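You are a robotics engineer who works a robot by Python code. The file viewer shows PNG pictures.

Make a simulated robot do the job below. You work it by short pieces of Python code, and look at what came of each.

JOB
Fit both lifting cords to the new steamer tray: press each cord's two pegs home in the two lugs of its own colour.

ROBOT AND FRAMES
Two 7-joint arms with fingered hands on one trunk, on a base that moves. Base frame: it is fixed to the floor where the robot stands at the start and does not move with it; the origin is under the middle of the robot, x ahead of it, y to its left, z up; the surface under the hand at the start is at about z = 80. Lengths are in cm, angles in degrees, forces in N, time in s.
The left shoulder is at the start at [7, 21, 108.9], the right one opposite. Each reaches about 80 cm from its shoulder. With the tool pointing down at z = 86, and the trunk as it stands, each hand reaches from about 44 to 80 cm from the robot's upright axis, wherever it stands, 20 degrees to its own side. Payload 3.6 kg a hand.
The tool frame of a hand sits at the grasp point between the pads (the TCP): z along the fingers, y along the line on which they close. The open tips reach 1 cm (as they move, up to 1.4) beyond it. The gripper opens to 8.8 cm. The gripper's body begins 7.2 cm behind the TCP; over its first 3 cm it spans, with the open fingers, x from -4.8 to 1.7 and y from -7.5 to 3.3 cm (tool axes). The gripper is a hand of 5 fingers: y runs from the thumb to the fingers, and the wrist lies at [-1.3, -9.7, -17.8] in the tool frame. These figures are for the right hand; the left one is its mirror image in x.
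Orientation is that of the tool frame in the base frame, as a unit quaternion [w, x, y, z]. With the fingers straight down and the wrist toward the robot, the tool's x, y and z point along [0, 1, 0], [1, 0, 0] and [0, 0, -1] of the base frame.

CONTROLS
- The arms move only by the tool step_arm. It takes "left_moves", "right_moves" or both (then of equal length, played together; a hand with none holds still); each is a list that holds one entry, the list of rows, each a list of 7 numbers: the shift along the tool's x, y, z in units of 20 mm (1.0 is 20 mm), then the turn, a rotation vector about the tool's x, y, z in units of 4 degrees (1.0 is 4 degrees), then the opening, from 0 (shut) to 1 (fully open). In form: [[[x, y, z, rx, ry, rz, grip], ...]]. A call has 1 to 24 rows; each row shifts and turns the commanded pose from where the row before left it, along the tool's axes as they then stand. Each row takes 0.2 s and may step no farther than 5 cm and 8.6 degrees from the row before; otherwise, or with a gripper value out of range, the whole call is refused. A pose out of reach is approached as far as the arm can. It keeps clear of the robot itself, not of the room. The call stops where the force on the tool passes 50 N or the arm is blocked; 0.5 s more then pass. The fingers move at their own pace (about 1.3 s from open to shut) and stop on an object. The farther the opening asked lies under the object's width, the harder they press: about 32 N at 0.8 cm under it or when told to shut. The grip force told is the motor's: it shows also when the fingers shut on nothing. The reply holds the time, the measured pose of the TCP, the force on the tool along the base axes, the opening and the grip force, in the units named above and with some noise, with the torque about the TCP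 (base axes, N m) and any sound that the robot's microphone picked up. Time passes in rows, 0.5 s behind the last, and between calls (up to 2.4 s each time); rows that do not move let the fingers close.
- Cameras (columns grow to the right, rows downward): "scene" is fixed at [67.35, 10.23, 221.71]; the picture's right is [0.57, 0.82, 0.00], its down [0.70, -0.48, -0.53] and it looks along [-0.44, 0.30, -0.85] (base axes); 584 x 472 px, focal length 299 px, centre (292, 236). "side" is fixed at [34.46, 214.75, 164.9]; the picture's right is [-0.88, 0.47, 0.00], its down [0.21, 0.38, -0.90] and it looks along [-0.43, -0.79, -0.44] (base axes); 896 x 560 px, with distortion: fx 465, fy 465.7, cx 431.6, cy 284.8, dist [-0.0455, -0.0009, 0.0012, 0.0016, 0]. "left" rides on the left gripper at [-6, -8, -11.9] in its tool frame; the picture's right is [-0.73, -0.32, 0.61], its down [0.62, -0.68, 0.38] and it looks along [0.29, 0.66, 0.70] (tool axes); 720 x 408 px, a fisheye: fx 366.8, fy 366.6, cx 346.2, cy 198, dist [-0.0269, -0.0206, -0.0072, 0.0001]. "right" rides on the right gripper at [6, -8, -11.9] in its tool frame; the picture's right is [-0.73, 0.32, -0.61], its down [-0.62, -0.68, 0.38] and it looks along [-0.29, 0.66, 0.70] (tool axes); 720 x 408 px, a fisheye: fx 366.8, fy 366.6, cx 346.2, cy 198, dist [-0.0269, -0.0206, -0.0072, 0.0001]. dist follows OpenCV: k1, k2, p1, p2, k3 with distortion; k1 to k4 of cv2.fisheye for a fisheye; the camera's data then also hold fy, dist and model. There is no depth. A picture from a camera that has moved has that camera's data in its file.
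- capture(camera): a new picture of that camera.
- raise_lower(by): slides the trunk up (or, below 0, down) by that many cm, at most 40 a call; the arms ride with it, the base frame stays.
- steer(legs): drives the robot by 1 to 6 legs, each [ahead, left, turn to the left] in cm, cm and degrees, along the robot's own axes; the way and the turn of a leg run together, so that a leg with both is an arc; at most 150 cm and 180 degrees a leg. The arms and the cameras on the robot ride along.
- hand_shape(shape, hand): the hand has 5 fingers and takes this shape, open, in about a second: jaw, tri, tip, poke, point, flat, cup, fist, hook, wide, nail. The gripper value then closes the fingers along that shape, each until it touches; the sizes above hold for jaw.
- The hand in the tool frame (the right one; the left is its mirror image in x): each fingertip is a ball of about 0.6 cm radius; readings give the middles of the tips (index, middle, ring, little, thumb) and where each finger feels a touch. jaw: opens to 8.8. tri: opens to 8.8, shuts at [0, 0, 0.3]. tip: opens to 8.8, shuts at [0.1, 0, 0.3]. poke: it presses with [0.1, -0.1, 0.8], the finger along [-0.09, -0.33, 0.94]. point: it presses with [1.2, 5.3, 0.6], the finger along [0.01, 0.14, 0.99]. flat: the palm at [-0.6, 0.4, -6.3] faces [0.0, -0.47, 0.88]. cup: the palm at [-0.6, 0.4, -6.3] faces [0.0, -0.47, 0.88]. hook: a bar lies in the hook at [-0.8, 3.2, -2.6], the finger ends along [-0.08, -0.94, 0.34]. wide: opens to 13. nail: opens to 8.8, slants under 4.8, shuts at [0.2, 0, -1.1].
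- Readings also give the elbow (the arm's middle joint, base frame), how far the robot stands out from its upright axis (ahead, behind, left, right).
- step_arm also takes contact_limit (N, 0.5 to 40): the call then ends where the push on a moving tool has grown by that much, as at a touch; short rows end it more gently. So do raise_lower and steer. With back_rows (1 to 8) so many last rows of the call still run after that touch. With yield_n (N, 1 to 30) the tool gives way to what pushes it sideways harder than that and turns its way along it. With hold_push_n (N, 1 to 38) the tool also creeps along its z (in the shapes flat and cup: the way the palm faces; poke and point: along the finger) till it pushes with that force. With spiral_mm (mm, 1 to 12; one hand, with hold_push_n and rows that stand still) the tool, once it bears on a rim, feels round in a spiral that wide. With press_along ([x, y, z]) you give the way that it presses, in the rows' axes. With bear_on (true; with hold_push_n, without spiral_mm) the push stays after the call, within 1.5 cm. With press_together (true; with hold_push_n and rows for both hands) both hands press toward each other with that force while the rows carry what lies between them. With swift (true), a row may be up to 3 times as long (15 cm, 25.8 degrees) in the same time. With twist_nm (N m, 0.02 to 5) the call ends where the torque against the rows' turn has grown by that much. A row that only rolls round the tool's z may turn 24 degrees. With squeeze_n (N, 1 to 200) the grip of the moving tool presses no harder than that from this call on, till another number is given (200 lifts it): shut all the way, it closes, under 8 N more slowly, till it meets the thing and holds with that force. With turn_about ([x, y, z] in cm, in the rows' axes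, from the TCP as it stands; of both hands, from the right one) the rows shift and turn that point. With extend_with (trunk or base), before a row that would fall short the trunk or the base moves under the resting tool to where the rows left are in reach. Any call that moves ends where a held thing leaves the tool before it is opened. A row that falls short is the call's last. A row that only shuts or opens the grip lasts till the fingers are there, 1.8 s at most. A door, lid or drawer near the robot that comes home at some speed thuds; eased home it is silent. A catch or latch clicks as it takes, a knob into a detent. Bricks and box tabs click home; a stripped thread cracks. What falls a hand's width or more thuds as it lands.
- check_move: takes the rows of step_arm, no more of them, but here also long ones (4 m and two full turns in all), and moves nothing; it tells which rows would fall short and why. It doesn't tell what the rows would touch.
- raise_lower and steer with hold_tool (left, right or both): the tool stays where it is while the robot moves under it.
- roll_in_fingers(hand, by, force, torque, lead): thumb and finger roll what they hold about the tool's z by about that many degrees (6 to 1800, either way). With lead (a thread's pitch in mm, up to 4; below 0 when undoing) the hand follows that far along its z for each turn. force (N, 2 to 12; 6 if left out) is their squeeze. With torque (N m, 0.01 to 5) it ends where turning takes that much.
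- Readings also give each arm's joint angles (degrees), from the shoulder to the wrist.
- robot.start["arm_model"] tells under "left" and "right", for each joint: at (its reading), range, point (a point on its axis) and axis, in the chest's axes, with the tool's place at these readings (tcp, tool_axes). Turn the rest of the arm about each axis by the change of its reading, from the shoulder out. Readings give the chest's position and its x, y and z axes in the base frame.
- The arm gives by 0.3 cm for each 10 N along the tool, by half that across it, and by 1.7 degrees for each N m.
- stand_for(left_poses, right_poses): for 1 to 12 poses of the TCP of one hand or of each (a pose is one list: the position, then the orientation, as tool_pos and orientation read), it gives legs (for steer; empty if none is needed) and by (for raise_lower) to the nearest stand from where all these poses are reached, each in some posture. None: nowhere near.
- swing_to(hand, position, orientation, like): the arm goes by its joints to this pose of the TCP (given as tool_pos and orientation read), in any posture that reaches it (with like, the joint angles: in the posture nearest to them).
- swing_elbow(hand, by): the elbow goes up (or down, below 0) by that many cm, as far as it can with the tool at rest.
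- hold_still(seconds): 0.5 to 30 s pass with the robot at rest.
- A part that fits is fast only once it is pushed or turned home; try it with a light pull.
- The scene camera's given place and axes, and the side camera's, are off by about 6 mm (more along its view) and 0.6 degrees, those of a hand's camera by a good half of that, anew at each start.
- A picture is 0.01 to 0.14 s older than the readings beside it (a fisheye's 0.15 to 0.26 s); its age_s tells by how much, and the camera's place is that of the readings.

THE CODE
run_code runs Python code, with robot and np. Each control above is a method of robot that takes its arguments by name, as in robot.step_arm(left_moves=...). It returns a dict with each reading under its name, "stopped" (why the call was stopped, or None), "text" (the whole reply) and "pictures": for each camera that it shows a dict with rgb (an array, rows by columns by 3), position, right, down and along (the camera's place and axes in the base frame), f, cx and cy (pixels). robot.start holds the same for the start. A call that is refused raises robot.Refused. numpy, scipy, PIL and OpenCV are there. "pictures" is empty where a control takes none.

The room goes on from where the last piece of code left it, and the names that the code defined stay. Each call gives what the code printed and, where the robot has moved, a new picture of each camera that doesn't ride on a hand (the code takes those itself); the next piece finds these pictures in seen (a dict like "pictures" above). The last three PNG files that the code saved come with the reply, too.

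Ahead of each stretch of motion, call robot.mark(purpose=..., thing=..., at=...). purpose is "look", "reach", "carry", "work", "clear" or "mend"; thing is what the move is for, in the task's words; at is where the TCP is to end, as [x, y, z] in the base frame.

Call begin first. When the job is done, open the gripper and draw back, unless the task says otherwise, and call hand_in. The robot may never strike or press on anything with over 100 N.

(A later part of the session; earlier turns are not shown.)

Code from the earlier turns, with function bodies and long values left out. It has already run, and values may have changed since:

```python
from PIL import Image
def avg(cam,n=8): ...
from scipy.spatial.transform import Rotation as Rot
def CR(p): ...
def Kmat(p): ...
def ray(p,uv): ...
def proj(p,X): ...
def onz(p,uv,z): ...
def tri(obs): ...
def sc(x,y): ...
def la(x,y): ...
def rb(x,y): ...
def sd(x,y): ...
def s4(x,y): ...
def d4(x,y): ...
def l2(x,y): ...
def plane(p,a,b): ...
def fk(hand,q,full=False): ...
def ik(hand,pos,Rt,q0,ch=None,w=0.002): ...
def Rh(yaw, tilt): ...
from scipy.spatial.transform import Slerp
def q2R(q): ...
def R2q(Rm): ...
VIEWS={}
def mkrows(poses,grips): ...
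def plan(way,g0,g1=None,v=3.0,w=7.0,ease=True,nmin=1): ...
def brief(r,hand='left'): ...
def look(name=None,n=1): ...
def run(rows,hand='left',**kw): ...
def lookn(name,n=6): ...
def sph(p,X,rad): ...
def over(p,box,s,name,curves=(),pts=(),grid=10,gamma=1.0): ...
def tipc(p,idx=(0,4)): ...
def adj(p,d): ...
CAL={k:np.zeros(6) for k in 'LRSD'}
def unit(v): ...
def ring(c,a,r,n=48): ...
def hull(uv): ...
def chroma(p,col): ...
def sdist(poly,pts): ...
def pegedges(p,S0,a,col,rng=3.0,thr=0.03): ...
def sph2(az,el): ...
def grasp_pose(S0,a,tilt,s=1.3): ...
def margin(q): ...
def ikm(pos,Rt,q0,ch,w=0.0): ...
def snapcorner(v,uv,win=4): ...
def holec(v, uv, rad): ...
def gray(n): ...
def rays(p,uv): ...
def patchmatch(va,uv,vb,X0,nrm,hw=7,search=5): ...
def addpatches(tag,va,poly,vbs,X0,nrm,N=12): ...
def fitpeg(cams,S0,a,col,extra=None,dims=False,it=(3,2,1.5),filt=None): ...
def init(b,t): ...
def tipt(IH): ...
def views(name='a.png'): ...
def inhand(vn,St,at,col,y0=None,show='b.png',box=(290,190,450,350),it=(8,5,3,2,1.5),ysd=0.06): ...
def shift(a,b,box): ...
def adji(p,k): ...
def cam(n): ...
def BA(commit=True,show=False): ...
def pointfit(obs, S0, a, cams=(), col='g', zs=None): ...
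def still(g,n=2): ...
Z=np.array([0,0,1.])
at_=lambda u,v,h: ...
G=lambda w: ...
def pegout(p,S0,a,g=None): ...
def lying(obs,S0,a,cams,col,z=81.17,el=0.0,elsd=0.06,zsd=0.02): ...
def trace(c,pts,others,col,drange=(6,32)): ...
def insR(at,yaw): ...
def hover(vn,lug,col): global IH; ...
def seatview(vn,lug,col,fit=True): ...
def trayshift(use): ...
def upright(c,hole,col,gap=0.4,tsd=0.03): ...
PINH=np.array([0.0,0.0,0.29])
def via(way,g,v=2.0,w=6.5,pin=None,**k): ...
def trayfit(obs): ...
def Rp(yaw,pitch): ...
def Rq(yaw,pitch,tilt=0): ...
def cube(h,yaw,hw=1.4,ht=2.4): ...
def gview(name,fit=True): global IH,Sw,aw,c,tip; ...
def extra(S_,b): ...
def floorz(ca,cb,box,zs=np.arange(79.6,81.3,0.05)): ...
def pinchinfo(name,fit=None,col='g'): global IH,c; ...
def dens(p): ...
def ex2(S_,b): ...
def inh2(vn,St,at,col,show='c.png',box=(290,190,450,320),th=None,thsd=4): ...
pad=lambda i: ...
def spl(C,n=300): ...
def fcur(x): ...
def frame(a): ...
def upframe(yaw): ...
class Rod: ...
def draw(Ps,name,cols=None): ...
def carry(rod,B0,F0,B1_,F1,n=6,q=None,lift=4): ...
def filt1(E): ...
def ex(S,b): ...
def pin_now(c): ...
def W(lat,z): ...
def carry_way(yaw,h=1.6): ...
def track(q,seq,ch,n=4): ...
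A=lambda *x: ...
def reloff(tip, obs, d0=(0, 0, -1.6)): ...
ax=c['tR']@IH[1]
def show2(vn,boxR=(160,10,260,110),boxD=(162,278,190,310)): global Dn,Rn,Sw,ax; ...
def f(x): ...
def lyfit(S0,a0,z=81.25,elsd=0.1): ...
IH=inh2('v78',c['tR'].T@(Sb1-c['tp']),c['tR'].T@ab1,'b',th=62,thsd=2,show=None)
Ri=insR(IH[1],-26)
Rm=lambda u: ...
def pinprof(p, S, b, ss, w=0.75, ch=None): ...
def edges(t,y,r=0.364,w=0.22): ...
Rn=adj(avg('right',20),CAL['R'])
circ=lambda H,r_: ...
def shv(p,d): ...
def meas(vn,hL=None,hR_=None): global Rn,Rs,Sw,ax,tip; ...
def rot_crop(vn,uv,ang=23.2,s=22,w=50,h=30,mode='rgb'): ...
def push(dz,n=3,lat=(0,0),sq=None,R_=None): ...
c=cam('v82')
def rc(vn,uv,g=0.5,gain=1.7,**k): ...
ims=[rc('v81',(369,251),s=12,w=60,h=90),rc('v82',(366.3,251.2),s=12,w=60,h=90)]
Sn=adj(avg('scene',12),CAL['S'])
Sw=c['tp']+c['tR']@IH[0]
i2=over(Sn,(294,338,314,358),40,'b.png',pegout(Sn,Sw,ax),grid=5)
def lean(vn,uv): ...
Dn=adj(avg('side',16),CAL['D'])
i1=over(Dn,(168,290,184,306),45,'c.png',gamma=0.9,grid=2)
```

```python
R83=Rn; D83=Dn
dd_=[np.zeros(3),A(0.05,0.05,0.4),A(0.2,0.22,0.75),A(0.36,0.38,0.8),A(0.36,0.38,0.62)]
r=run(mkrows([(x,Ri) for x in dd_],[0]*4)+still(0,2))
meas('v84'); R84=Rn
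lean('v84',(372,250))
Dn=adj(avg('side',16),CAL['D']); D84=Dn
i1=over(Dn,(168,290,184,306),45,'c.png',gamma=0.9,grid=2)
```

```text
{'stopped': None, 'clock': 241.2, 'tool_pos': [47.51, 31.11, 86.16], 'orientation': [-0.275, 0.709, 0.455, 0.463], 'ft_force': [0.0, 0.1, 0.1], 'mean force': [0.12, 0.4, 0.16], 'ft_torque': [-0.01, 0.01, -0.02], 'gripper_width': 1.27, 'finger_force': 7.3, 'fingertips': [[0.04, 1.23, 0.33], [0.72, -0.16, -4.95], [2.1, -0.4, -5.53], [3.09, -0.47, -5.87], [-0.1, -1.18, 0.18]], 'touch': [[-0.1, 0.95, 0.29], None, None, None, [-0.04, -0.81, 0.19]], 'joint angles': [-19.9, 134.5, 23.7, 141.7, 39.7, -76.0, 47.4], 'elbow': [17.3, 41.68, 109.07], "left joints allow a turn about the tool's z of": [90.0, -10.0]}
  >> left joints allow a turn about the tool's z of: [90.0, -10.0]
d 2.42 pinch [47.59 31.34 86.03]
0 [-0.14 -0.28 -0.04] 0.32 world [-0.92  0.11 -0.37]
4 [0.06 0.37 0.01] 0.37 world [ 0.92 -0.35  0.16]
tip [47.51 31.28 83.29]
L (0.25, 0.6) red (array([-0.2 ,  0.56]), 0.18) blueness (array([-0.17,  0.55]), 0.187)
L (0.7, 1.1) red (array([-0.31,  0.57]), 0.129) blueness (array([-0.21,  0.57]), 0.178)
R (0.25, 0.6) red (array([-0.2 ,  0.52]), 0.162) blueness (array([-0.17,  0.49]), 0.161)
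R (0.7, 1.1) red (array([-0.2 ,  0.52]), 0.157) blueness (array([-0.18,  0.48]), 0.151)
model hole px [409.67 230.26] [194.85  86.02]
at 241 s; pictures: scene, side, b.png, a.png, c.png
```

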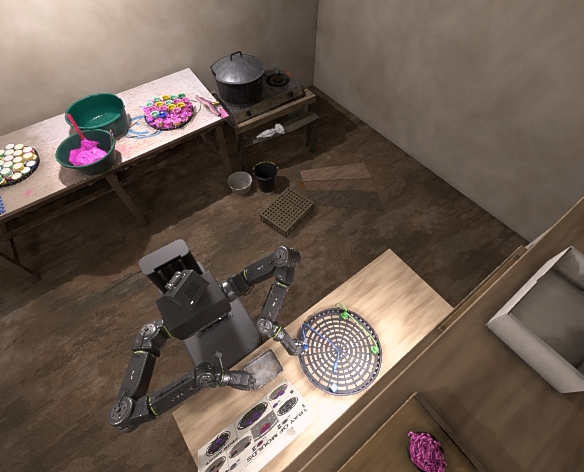

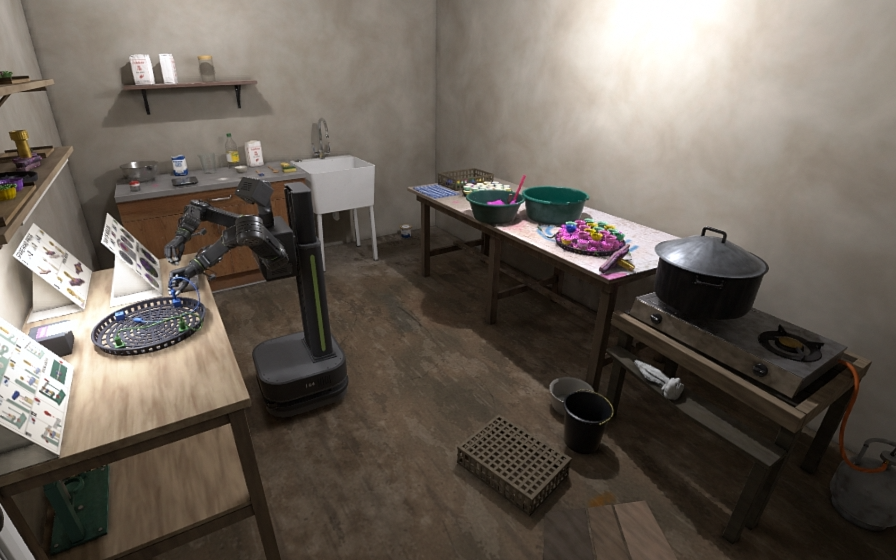

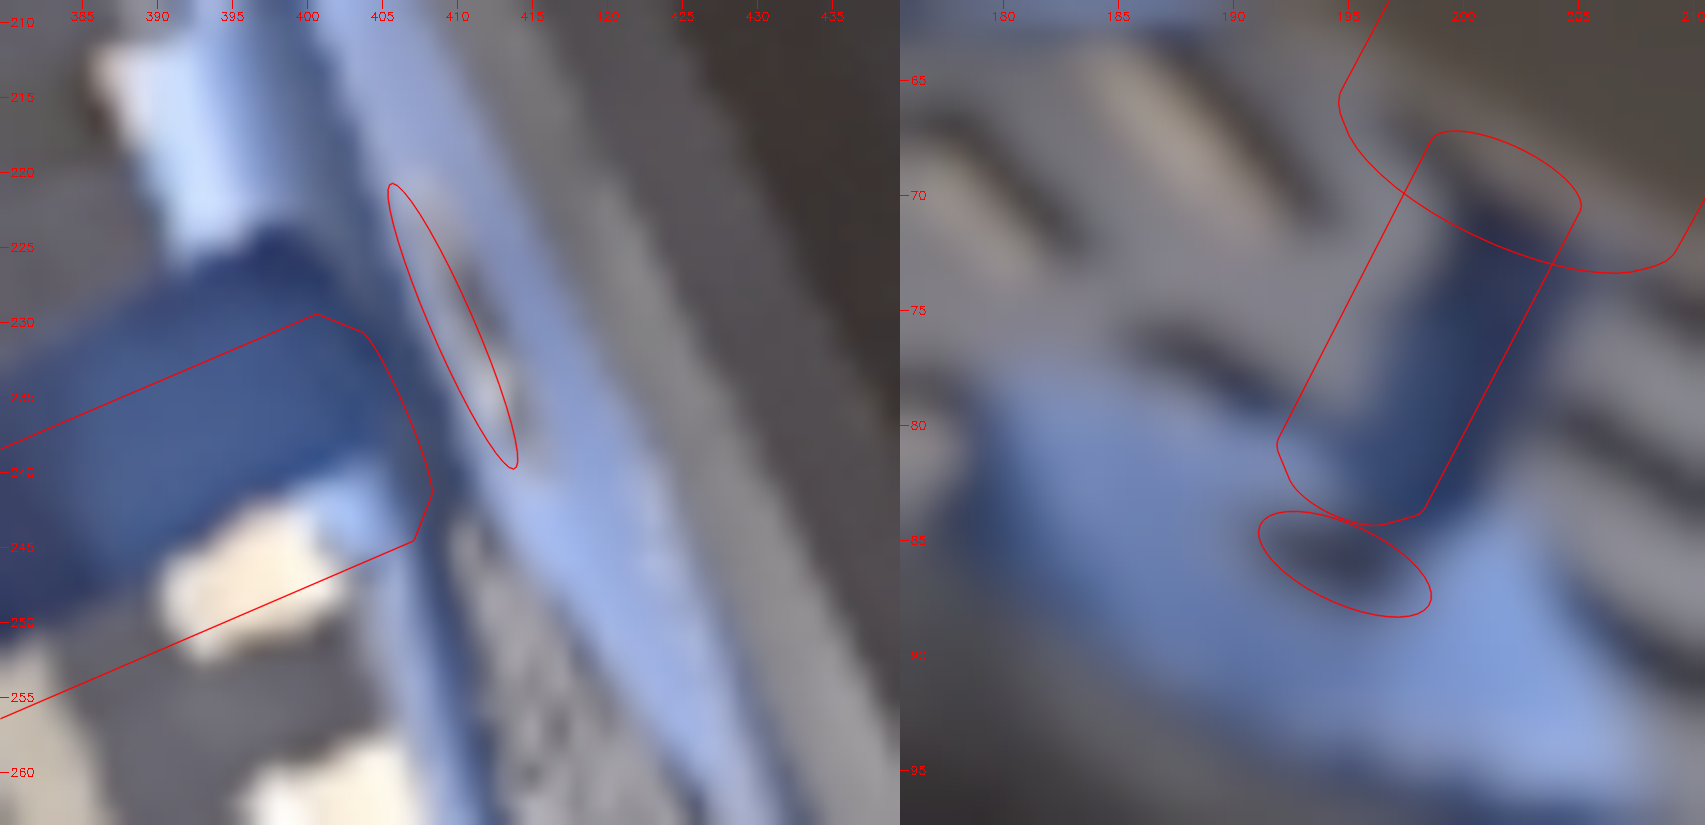

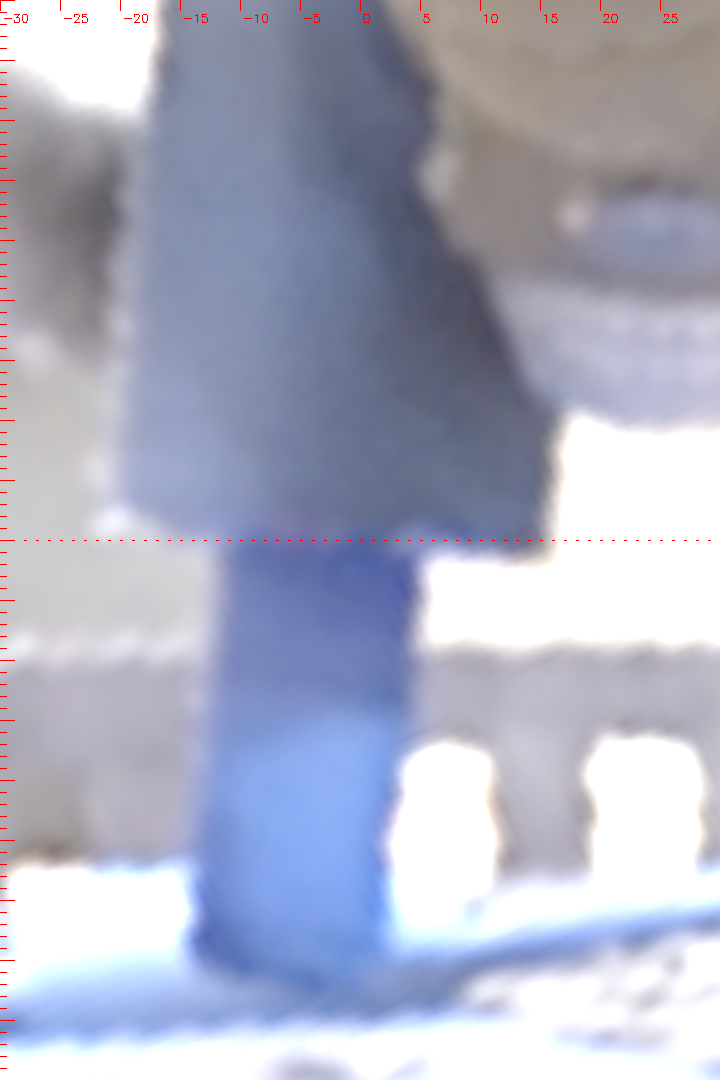

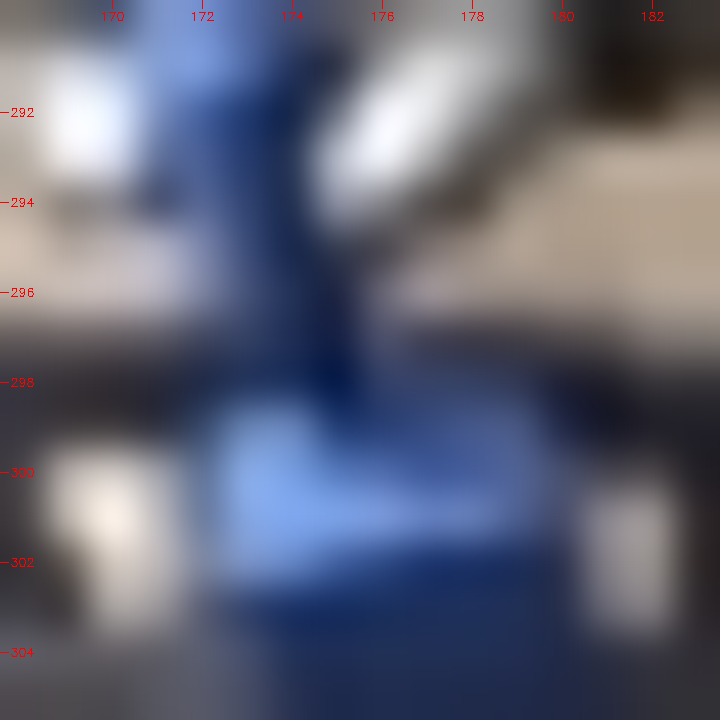

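```python
tipw=A(47.58,31.03,83.39); aw=unit(A(0,-0.10,-1))
at=c['tR'].T@aw; IH=(c['tR'].T@(tipw-aw*1.61-c['tp']),at); print(IH)
Rn_=Rot.from_rotvec(unit(np.cross(aw,-Z))*np.radians(4.2)).as_matrix()@Ri
Rn_=Rot.from_euler('z',-1.5,degrees=True).as_matrix()@Rn_
tt_=tipt(IH); d=A(-0.15,-0.03,0)
P=[(np.zeros(3),Ri),(d*0.6,Slerp([0,1],Rot.from_matrix([Ri,Rn_]))(0.6).as_matrix()),(d,Rn_),(d-0.1*Z,Rn_)]
P=[(p-R_@tt_,R_) for p,R_ in P]
rows=mkrows(P,[0]*3)
t=robot.check_move(left_moves=[rows+mkrows([(-0.5*i*Z,Rn_) for i in range(5)],[0]*4)])['text']; print(t[:300])
```

```text
(array([-1.03,  0.05,  0.57]), array([-0.94,  0.01,  0.34]))
every row is in reach
left fingertips at the last pose, as now bent (base frame): [[48.6, 30.5, 83.9], [45.3, 27.1, 86.4], [45.1, 27.1, 88.0], [45.0, 27.2, 89.0], [46.4, 31.5, 83.9]]
at 241 s; pictures: scene, side
```

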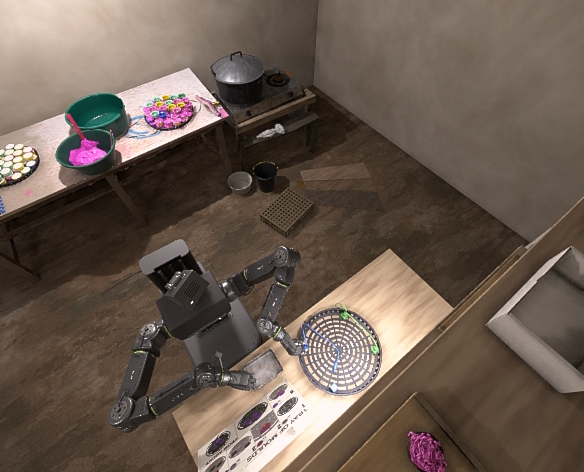

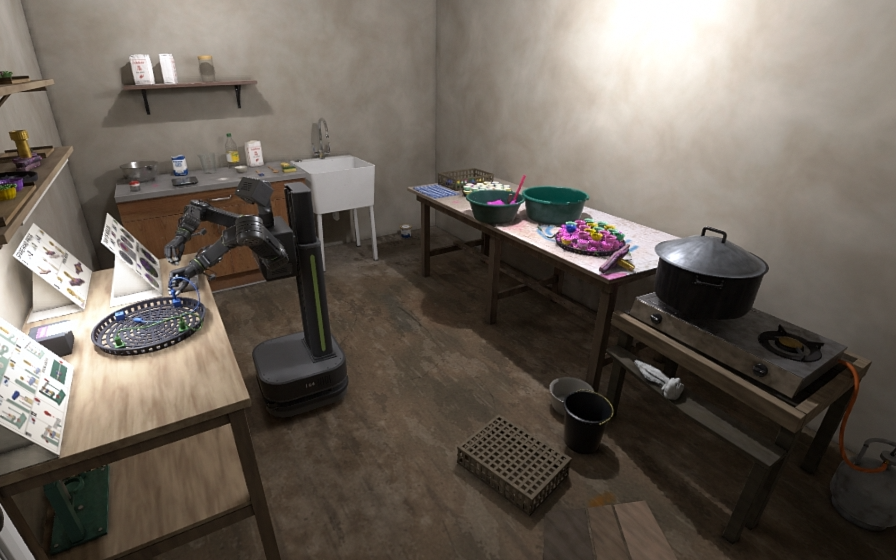

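```python
r=run(rows+still(0,2),squeeze_n=9); Ri=Rn_
HB=A(47.43,31.0,83.02)
meas('v85')
lean('v85',(369,249))
```

```text
{'stopped': None, 'clock': 242.3, 'tool_pos': [47.42, 30.81, 86.03], 'orientation': [-0.294, 0.705, 0.427, 0.484], 'ft_force': [0.4, -0.1, 0.6], 'mean force': [-0.11, 0.19, -0.38], 'ft_torque': [0.01, 0.02, 0.02], 'gripper_width': 1.14, 'finger_force': 9.1, 'fingertips': [[0.04, 1.23, 0.33], [0.72, -0.16, -4.95], [2.1, -0.4, -5.53], [3.09, -0.47, -5.87], [-0.1, -1.18, 0.18]], 'touch': [[-0.04, 0.93, 0.21], None, None, None, [-0.14, -0.82, 0.12]], 'joint angles': [-20.9, 136.1, 22.9, 143.0, 36.6, -77.5, 47.0], 'elbow': [17.75, 41.71, 109.66], "left joints allow a turn about the tool's z of": [90.0, -10.0]}
  >> left joints allow a turn about the tool's z of: [90.0, -10.0]
d 2.42 pinch [47.54 31.08 85.93]
0 [-0.08 -0.3  -0.12] 0.33 world [-0.99  0.04 -0.1 ]
4 [-0.04  0.36 -0.06] 0.37 world [ 0.78 -0.63 -0.04]
tip [47.54 30.97 83.27]
L (0.25, 0.6) red (array([-0.38,  0.39]), 0.004) blueness (array([-0.32,  0.36]), 0.021)
L (0.7, 1.1) red (array([-0.38,  0.38]), 0.004) blueness (array([-0.35,  0.37]), 0.01)
R (0.25, 0.6) red (array([-0.48,  0.38]), -0.053) blueness (array([-0.28,  0.43]), 0.074)
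R (0.7, 1.1) red (array([-0.38,  0.34]), -0.016) blueness (array([-0.39,  0.41]), 0.007)
model hole px [407.79 230.82] [193.37  86.45]
at 242 s; pictures: scene, side, b.png, a.png
```

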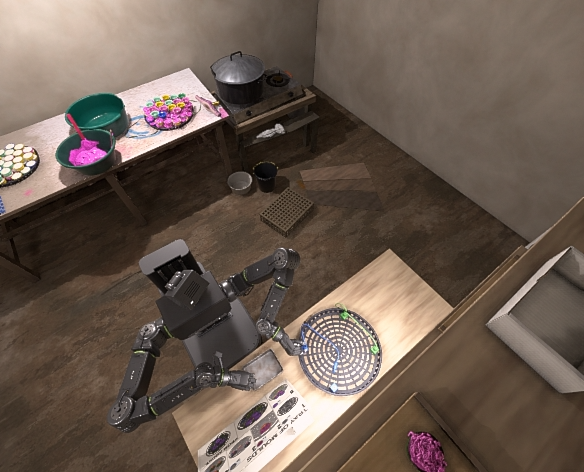

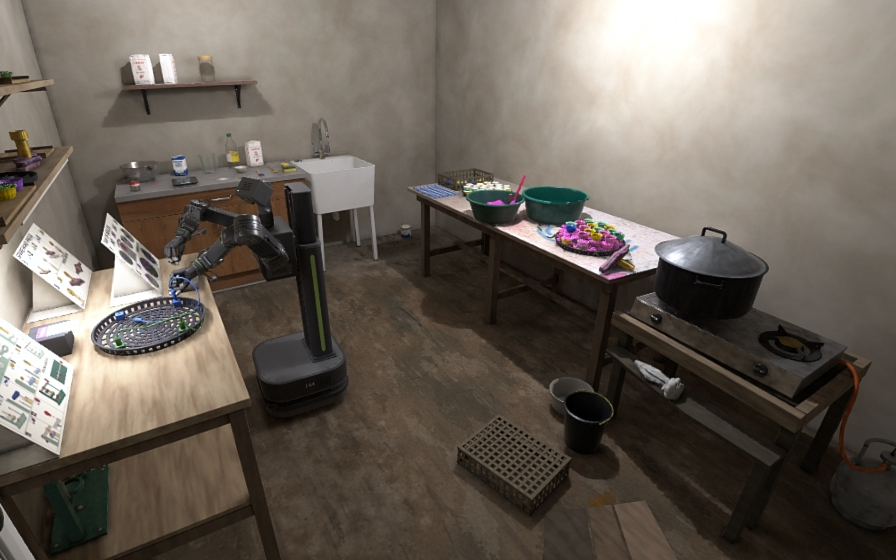

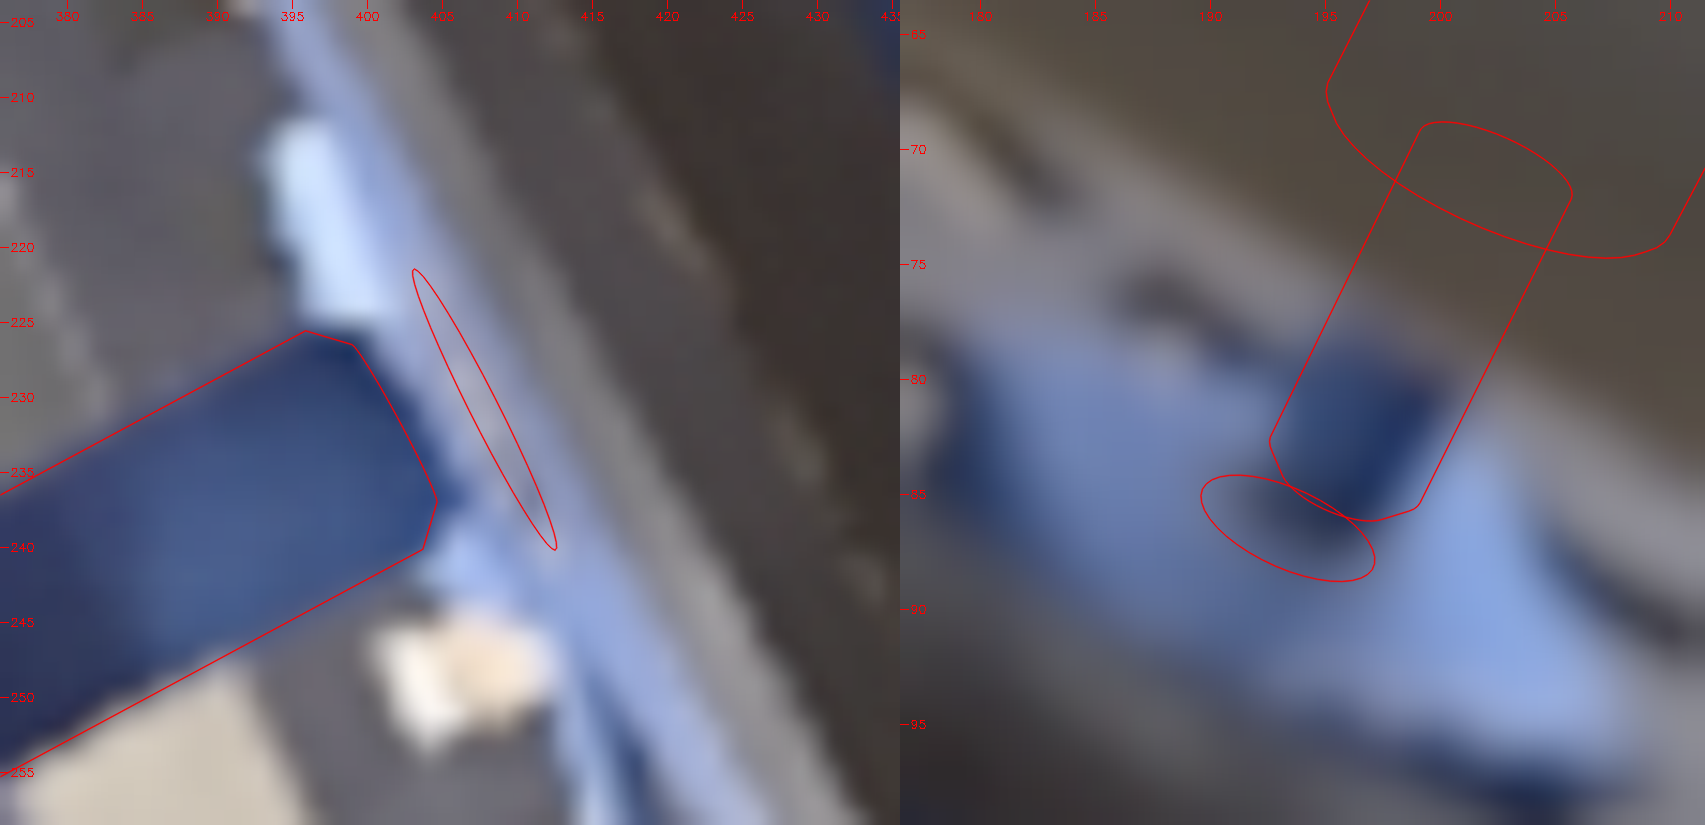

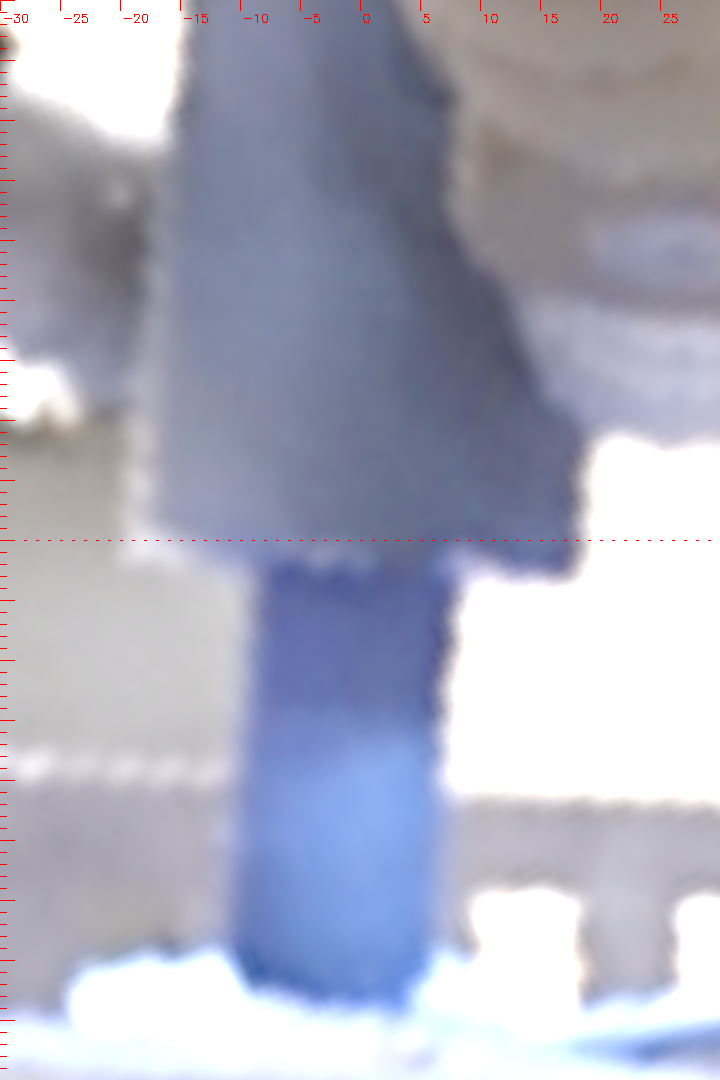

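```python
l=A(-0.07,0.06,0)
dd_=[np.zeros(3),l-0.05*Z]+[l-(0.05+0.13*i)*Z for i in range(1,11)]
rows=mkrows([(x,Ri) for x in dd_],[0]*(len(dd_)-1))+still(0,2)
r=run(rows,contact_limit=9.5)
meas('v86')
lean('v86',(364,252))
_=over(c,(290,190,470,350),6,'c.png',pegout(c,Sw,ax),gamma=0.6)
```

```text
{'stopped': None, 'clock': 245.1, 'tool_pos': [47.39, 30.88, 85.04], 'orientation': [-0.292, 0.704, 0.427, 0.486], 'ft_force': [1.5, -0.8, 8.0], 'mean force': [1.24, -0.15, 7.38], 'ft_torque': [-0.03, -0.05, 0.0], 'gripper_width': 1.15, 'finger_force': 8.3, 'fingertips': [[-0.07, 1.34, 0.36], [0.72, -0.16, -4.95], [2.1, -0.4, -5.53], [3.09, -0.47, -5.87], [0.13, -1.13, 0.17]], 'touch': [[0.01, 1.07, 0.32], None, None, None, [0.29, -0.66, 0.17]], 'joint angles': [-23.2, 136.2, 22.5, 143.5, 34.1, -78.9, 49.0], 'elbow': [18.54, 41.41, 109.45], "left joints allow a turn about the tool's z of": [90.0, 0.0]}
  >> left joints allow a turn about the tool's z of: [90.0, 0.0]
d 2.49 pinch [47.6  31.1  84.83]
0 [ 0.08 -0.27 -0.04] 0.28 world [-0.86  0.41  0.31]
4 [0.16 0.47 0.  ] 0.5 world [ 0.89 -0.34  0.31]
tip [47.53 31.   82.12]
L (0.25, 0.6) red (array([-0.43,  0.33]), -0.05) blueness (array([-0.38,  0.31]), -0.038)
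L (0.7, 1.1) red (array([-0.54,  0.23]), -0.154) blueness (array([-0.48,  0.38]), -0.05)
R (0.25, 0.6) red (array([-0.38,  0.42]), 0.021) blueness (array([-0.25,  0.4 ]), 0.076)
R (0.7, 1.1) red (array([-0.39,  0.21]), -0.088) blueness (array([-0.46,  0.27]), -0.096)
model hole px [384.08 242.  ] [193.38  86.31]
at 245 s; pictures: scene, side, b.png, a.png, c.png
```

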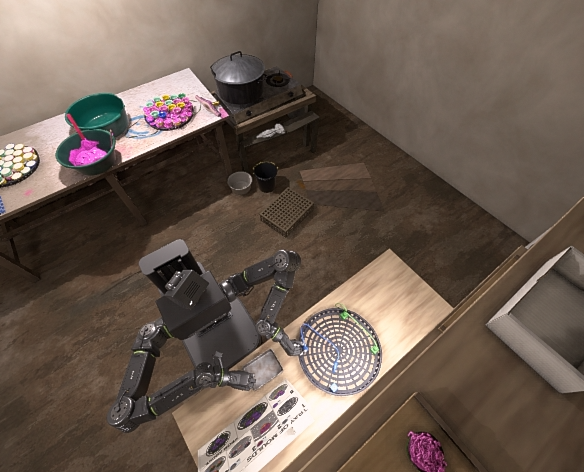

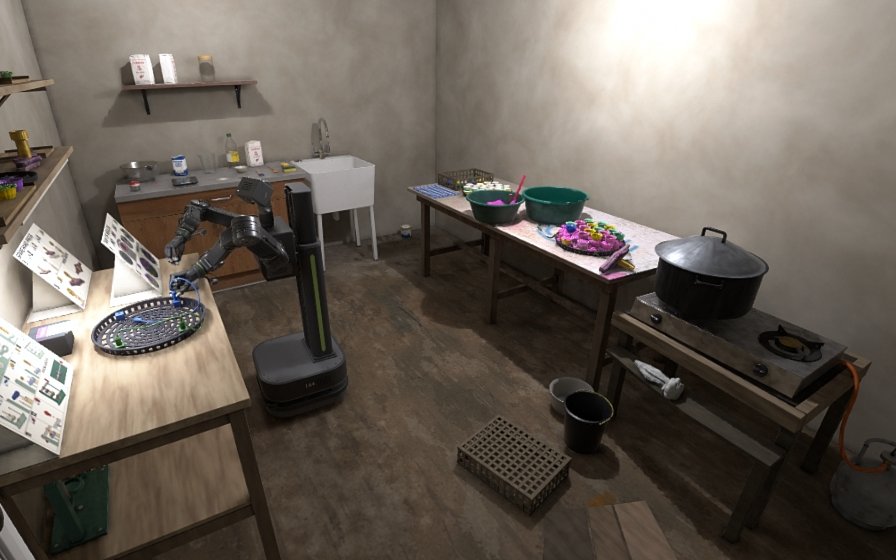

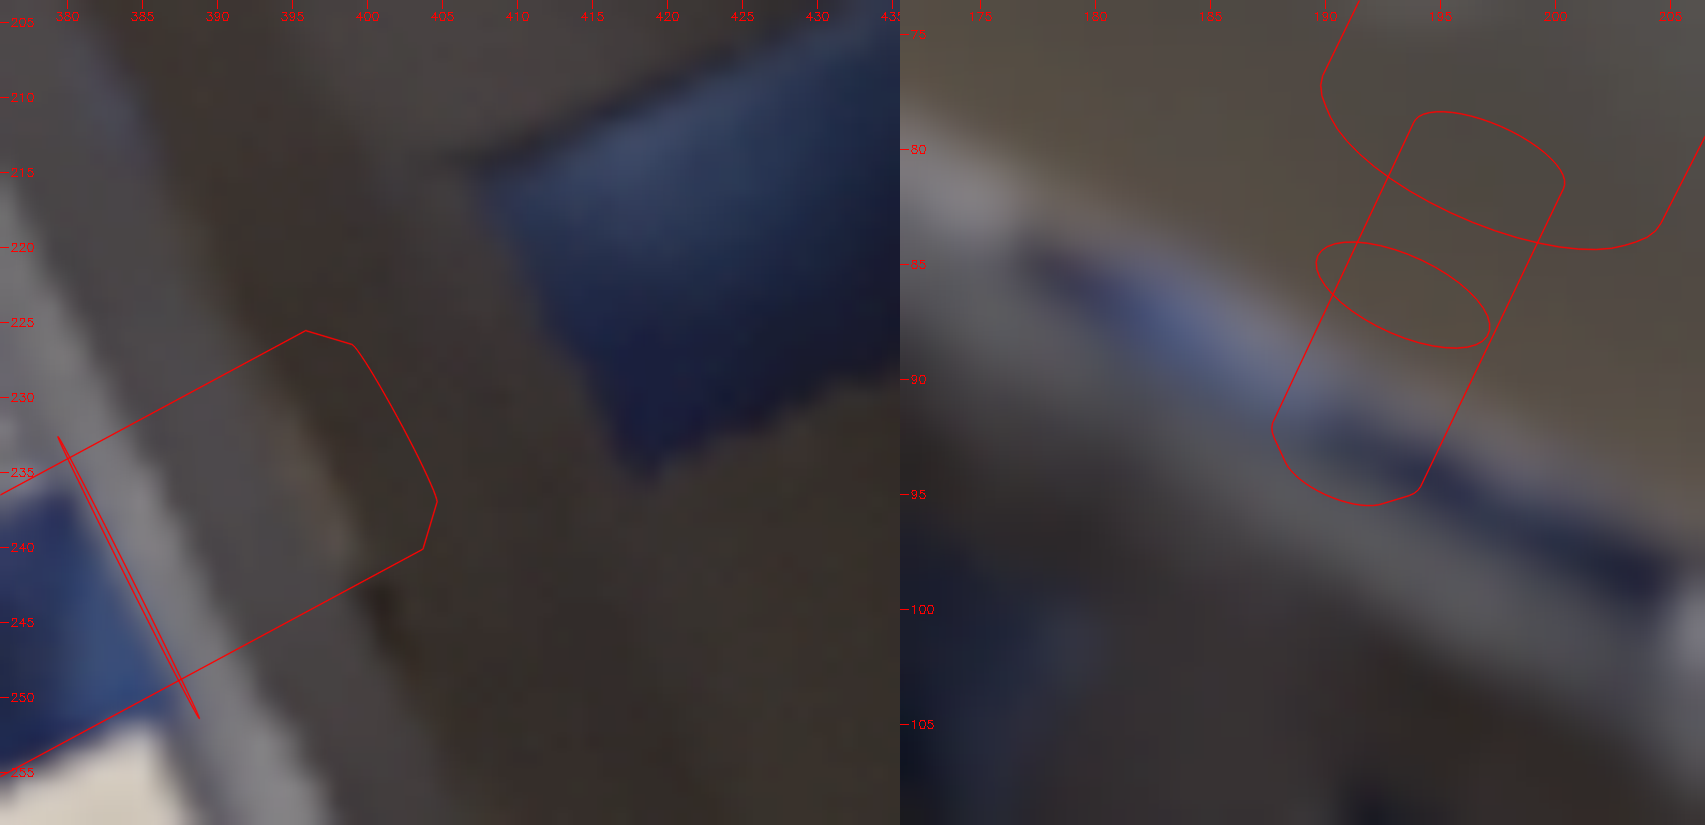

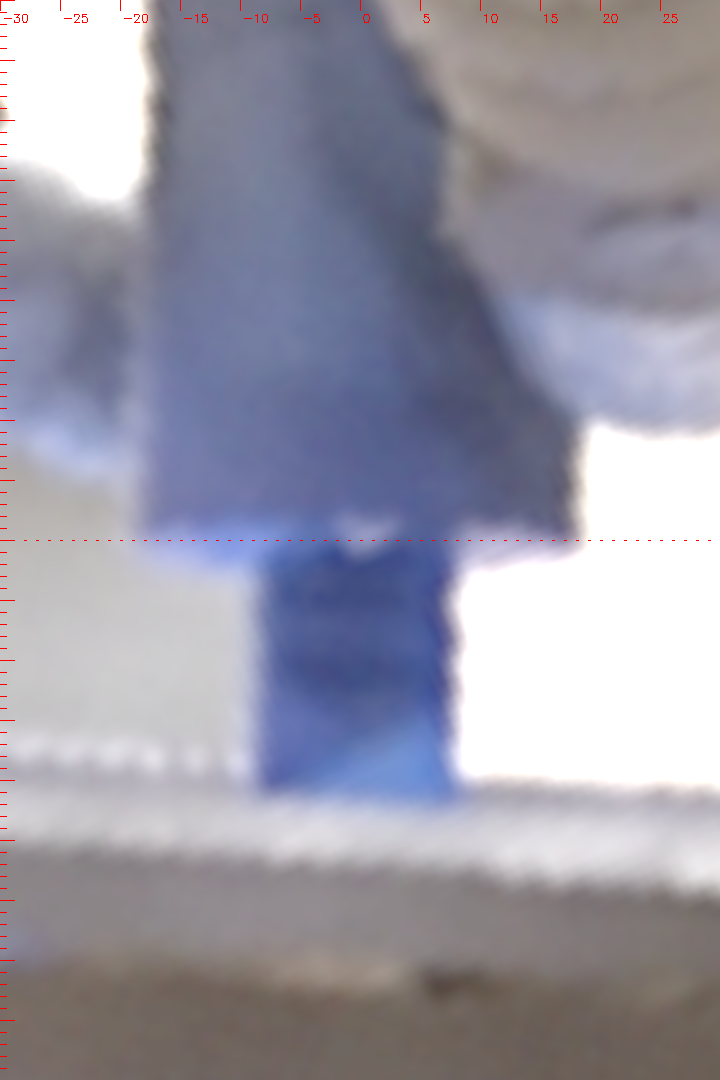

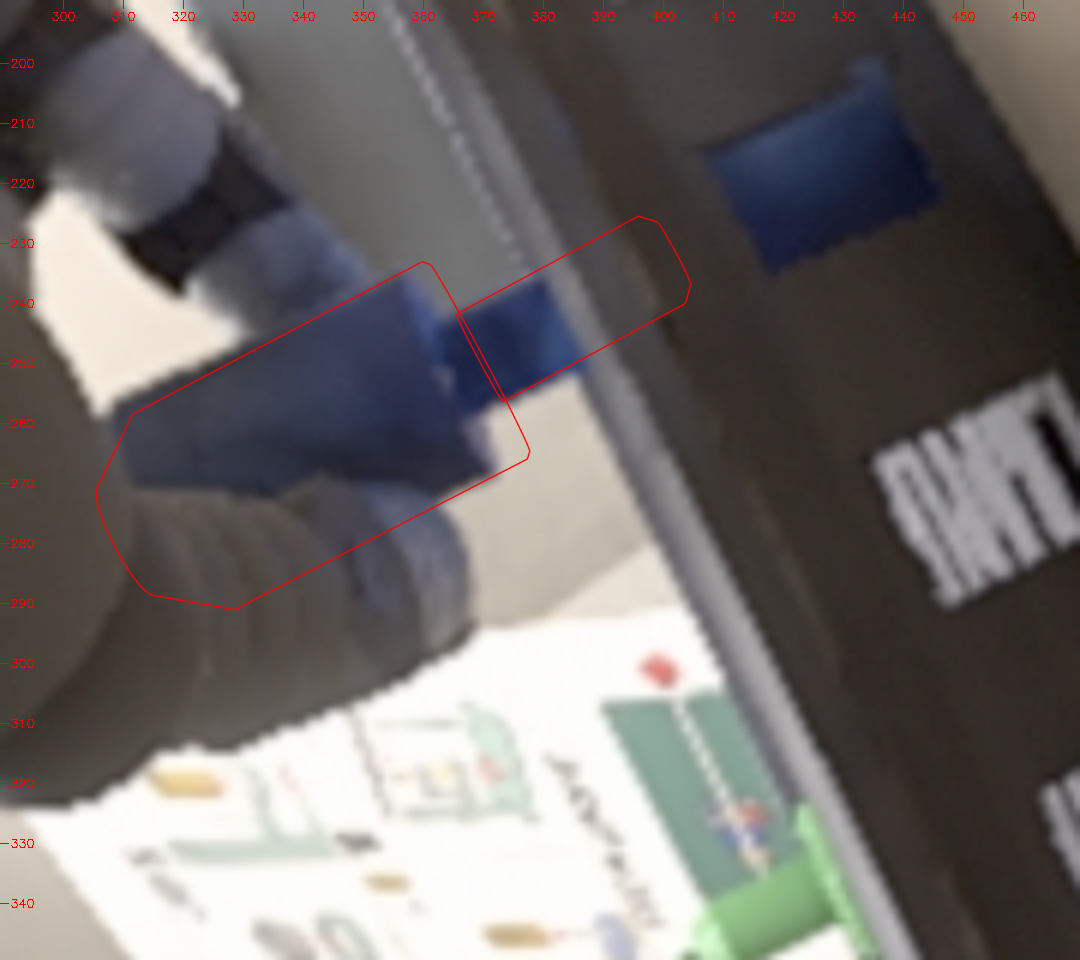

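```python
dd_=[A(0.012*i,0,-0.12*i) for i in range(7)]
rows=mkrows([(x,Ri) for x in dd_],[0]*(len(dd_)-1))+still(0,2)
t=robot.check_move(left_moves=[rows])['text']; print(t[:100])
r=run(rows,contact_limit=5)
pinchinfo('v87'); Sw=c['tp']+c['tR']@IH[0]; ax=c['tR']@IH[1]; print('shoulder (unslipped)',Sw,'cam',c['position'])
_=over(c,(290,190,470,350),6,'c.png',pegout(c,Sw,ax),gamma=0.6)
Dn=adj(avg('side',12),CAL['D']); _=over(Dn,(162,278,190,310),25,'b.png',pegout(Dn,A(47.5,31.0,82.84+0.45),-Z),gamma=0.8,grid=5)
```

```text
every row is in reach
left fingertips at the last pose, as now bent (base frame): [[48.8, 30.7, 83.8
{'stopped': "stopped in row 7 (left hand): the force on the tool changed by as much as was asked; the commanded pose now lies on the row's line, as far along as the tool got", 'clock': 247.0, 'tool_pos': [47.35, 30.85, 84.53], 'orientation': [-0.295, 0.703, 0.427, 0.487], 'ft_force': [-1.2, -0.6, 4.7], 'ft_torque': [0.0, 0.03, 0.04], 'gripper_width': 1.32, 'finger_force': 9.1, 'fingertips': [[0.02, 1.2, 0.37], [0.72, -0.16, -4.95], [2.1, -0.4, -5.53], [3.09, -0.47, -5.87], [0.02, -1.2, 0.19]], 'touch': [[0.03, 0.79, 0.32], None, None, None, [0.15, -0.81, 0.1]], 'joint angles': [-24.3, 136.6, 22.6, 143.3, 33.4, -79.4, 49.6], 'elbow': [18.77, 41.29, 109.08], "left joints allow a turn about the tool's z of": [90.0, 0.0]}
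  >> left joints allow a turn about the tool's z of: [90.0, 0.0]
  >> stopped in row 7 (left hand): the force on the tool changed by as much as was asked; the commanded pose now lies on the row's line, as far along as the tool got
d 2.41 pinch [47.66 31.07 84.46]
0 [ 0.01 -0.41 -0.05] 0.41 world [-0.93  0.36  0.06]
4 [ 0.13  0.39 -0.09] 0.42 world [ 0.78 -0.51  0.37]
shoulder (unslipped) [47.66 30.96 83.37] cam [33.75 22.85 82.88]
at 247 s; pictures: scene, side, c.png, b.png
```

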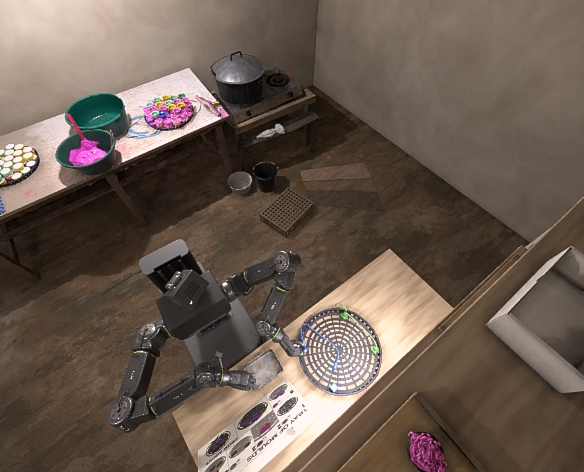

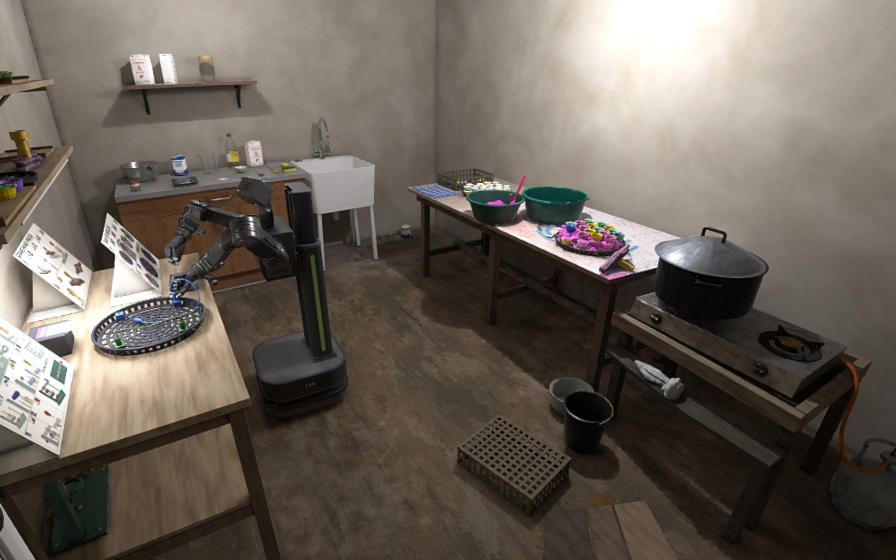

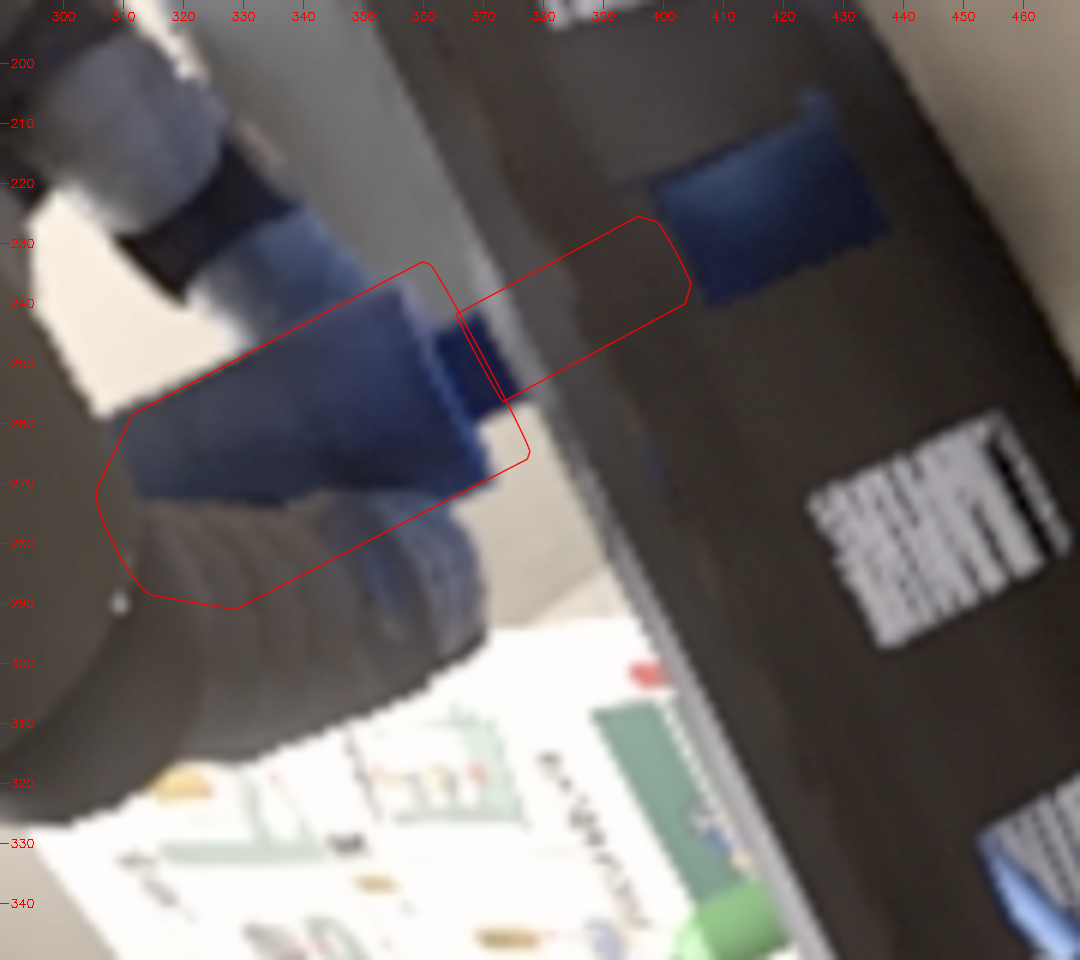

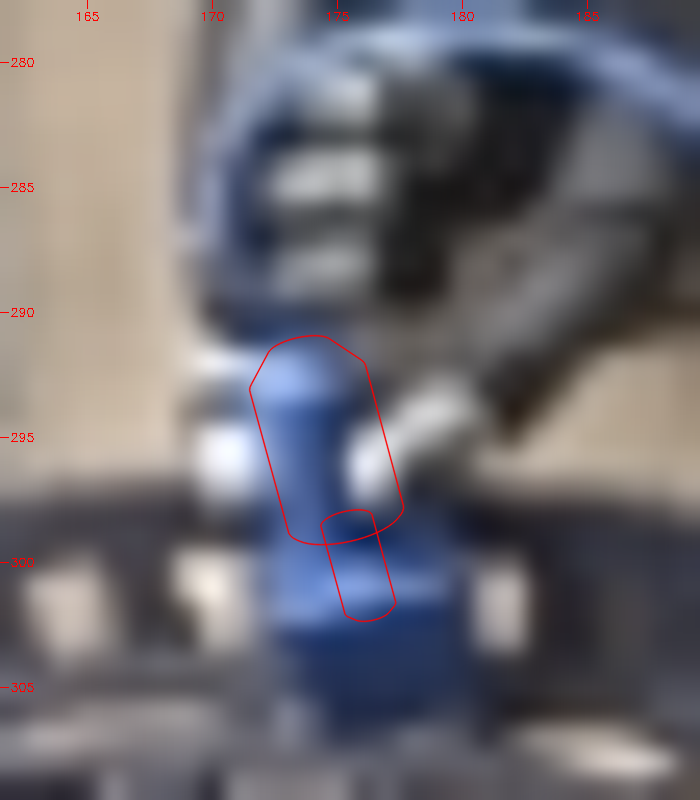

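```python
H75=onz(cam('v75'),holec('v75',(496,330),17),82.9); print(H75)
pc0=A(47.35,30.85,84.53)+Ri@PINH-0.22*Z; R2=Rh(-28,1)
pt=A((H75[0]+47.55)/2,(H75[1]+31.0)/2,86.6)
rows0=mkrows([(np.zeros(3),Ri),(0.2*Z,Ri),(0.35*Z,Ri)],[G(1.7),G(2.6)])
way=[(pc0+0.35*Z,Ri),(A(47.5,30.95,85.4),Rh(-28,55)),(A(pt[0],pt[1],86.4),Rh(-28,25)),(pt,R2)]
rows1,poses=via(way,G(2.6),v=1.0,w=7)
for i in range(1,4): rows1[-i][6]=G(1.9)
rows=rows0+rows1+still(G(1.9),2)
t=robot.check_move(left_moves=[rows])['text']; print(len(rows),t[:200]); assert t.startswith('every')
robot.mark(purpose='work',thing='first blue peg: fingertips onto its top to press it home',at=list(map(float,poses[-1][0])))
r=run(rows,contact_limit=10)
pinchinfo('v88')
S,b,Es=fitpeg([c],A(pt[0],pt[1],83.45),-Z,'b',extra=lambda S,b:np.r_[(S[2]-83.45)/0.08,b[:2]/0.02],it=(6,4,2,1.5))
_=over(c,(270,170,470,330),6,'c.png',pegout(c,S,b),gamma=0.7,pts=[proj(c,np.array([c['tp']+c['tR']@c['tips'][i] for i in (0,4)]))])
Image.fromarray(VIEWS['v88']['rgb']).resize((1440,816),Image.LANCZOS).save('b.png')
```

```text
[47.52 30.95 82.9 ]
17 every row is in reach
left fingertips at the last pose, as now bent (base frame): [[48.7, 30.5, 86.7], [47.8, 31.6, 92.0], [48.2, 32.9, 92.6], [48.6, 33.8, 93.0], [46.7, 31.7, 86.8]]
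{'stopped': None, 'clock': 250.9, 'tool_pos': [47.71, 30.91, 87.14], 'orientation': [-0.004, 0.856, 0.517, 0.016], 'ft_force': [-0.4, -0.7, 1.5], 'mean force': [0.21, -0.01, 0.06], 'ft_torque': [0.01, -0.04, -0.01], 'gripper_width': 1.86, 'finger_force': 0.1, 'fingertips': [[0.05, 1.46, 0.3], [0.66, -0.29, -4.02], [2.11, -0.57, -4.68], [3.0, -0.77, -5.26], [-0.05, -1.62, 0.26]], 'joint angles': [-14.2, 113.5, 29.1, 110.9, 112.3, -56.4, 3.2], 'elbow': [12.6, 48.49, 101.56], "left joints allow a turn about the tool's z of": [60.0, -90.0]}
  >> left joints allow a turn about the tool's z of: [60.0, -90.0]
d 3.08 pinch [47.7  31.19 86.89]
fit S [47.67 31.19 83.45] a [-0.02 -0.03 -1.  ] med res 0.23 79
at 251 s; pictures: scene, side, c.png, b.png
```

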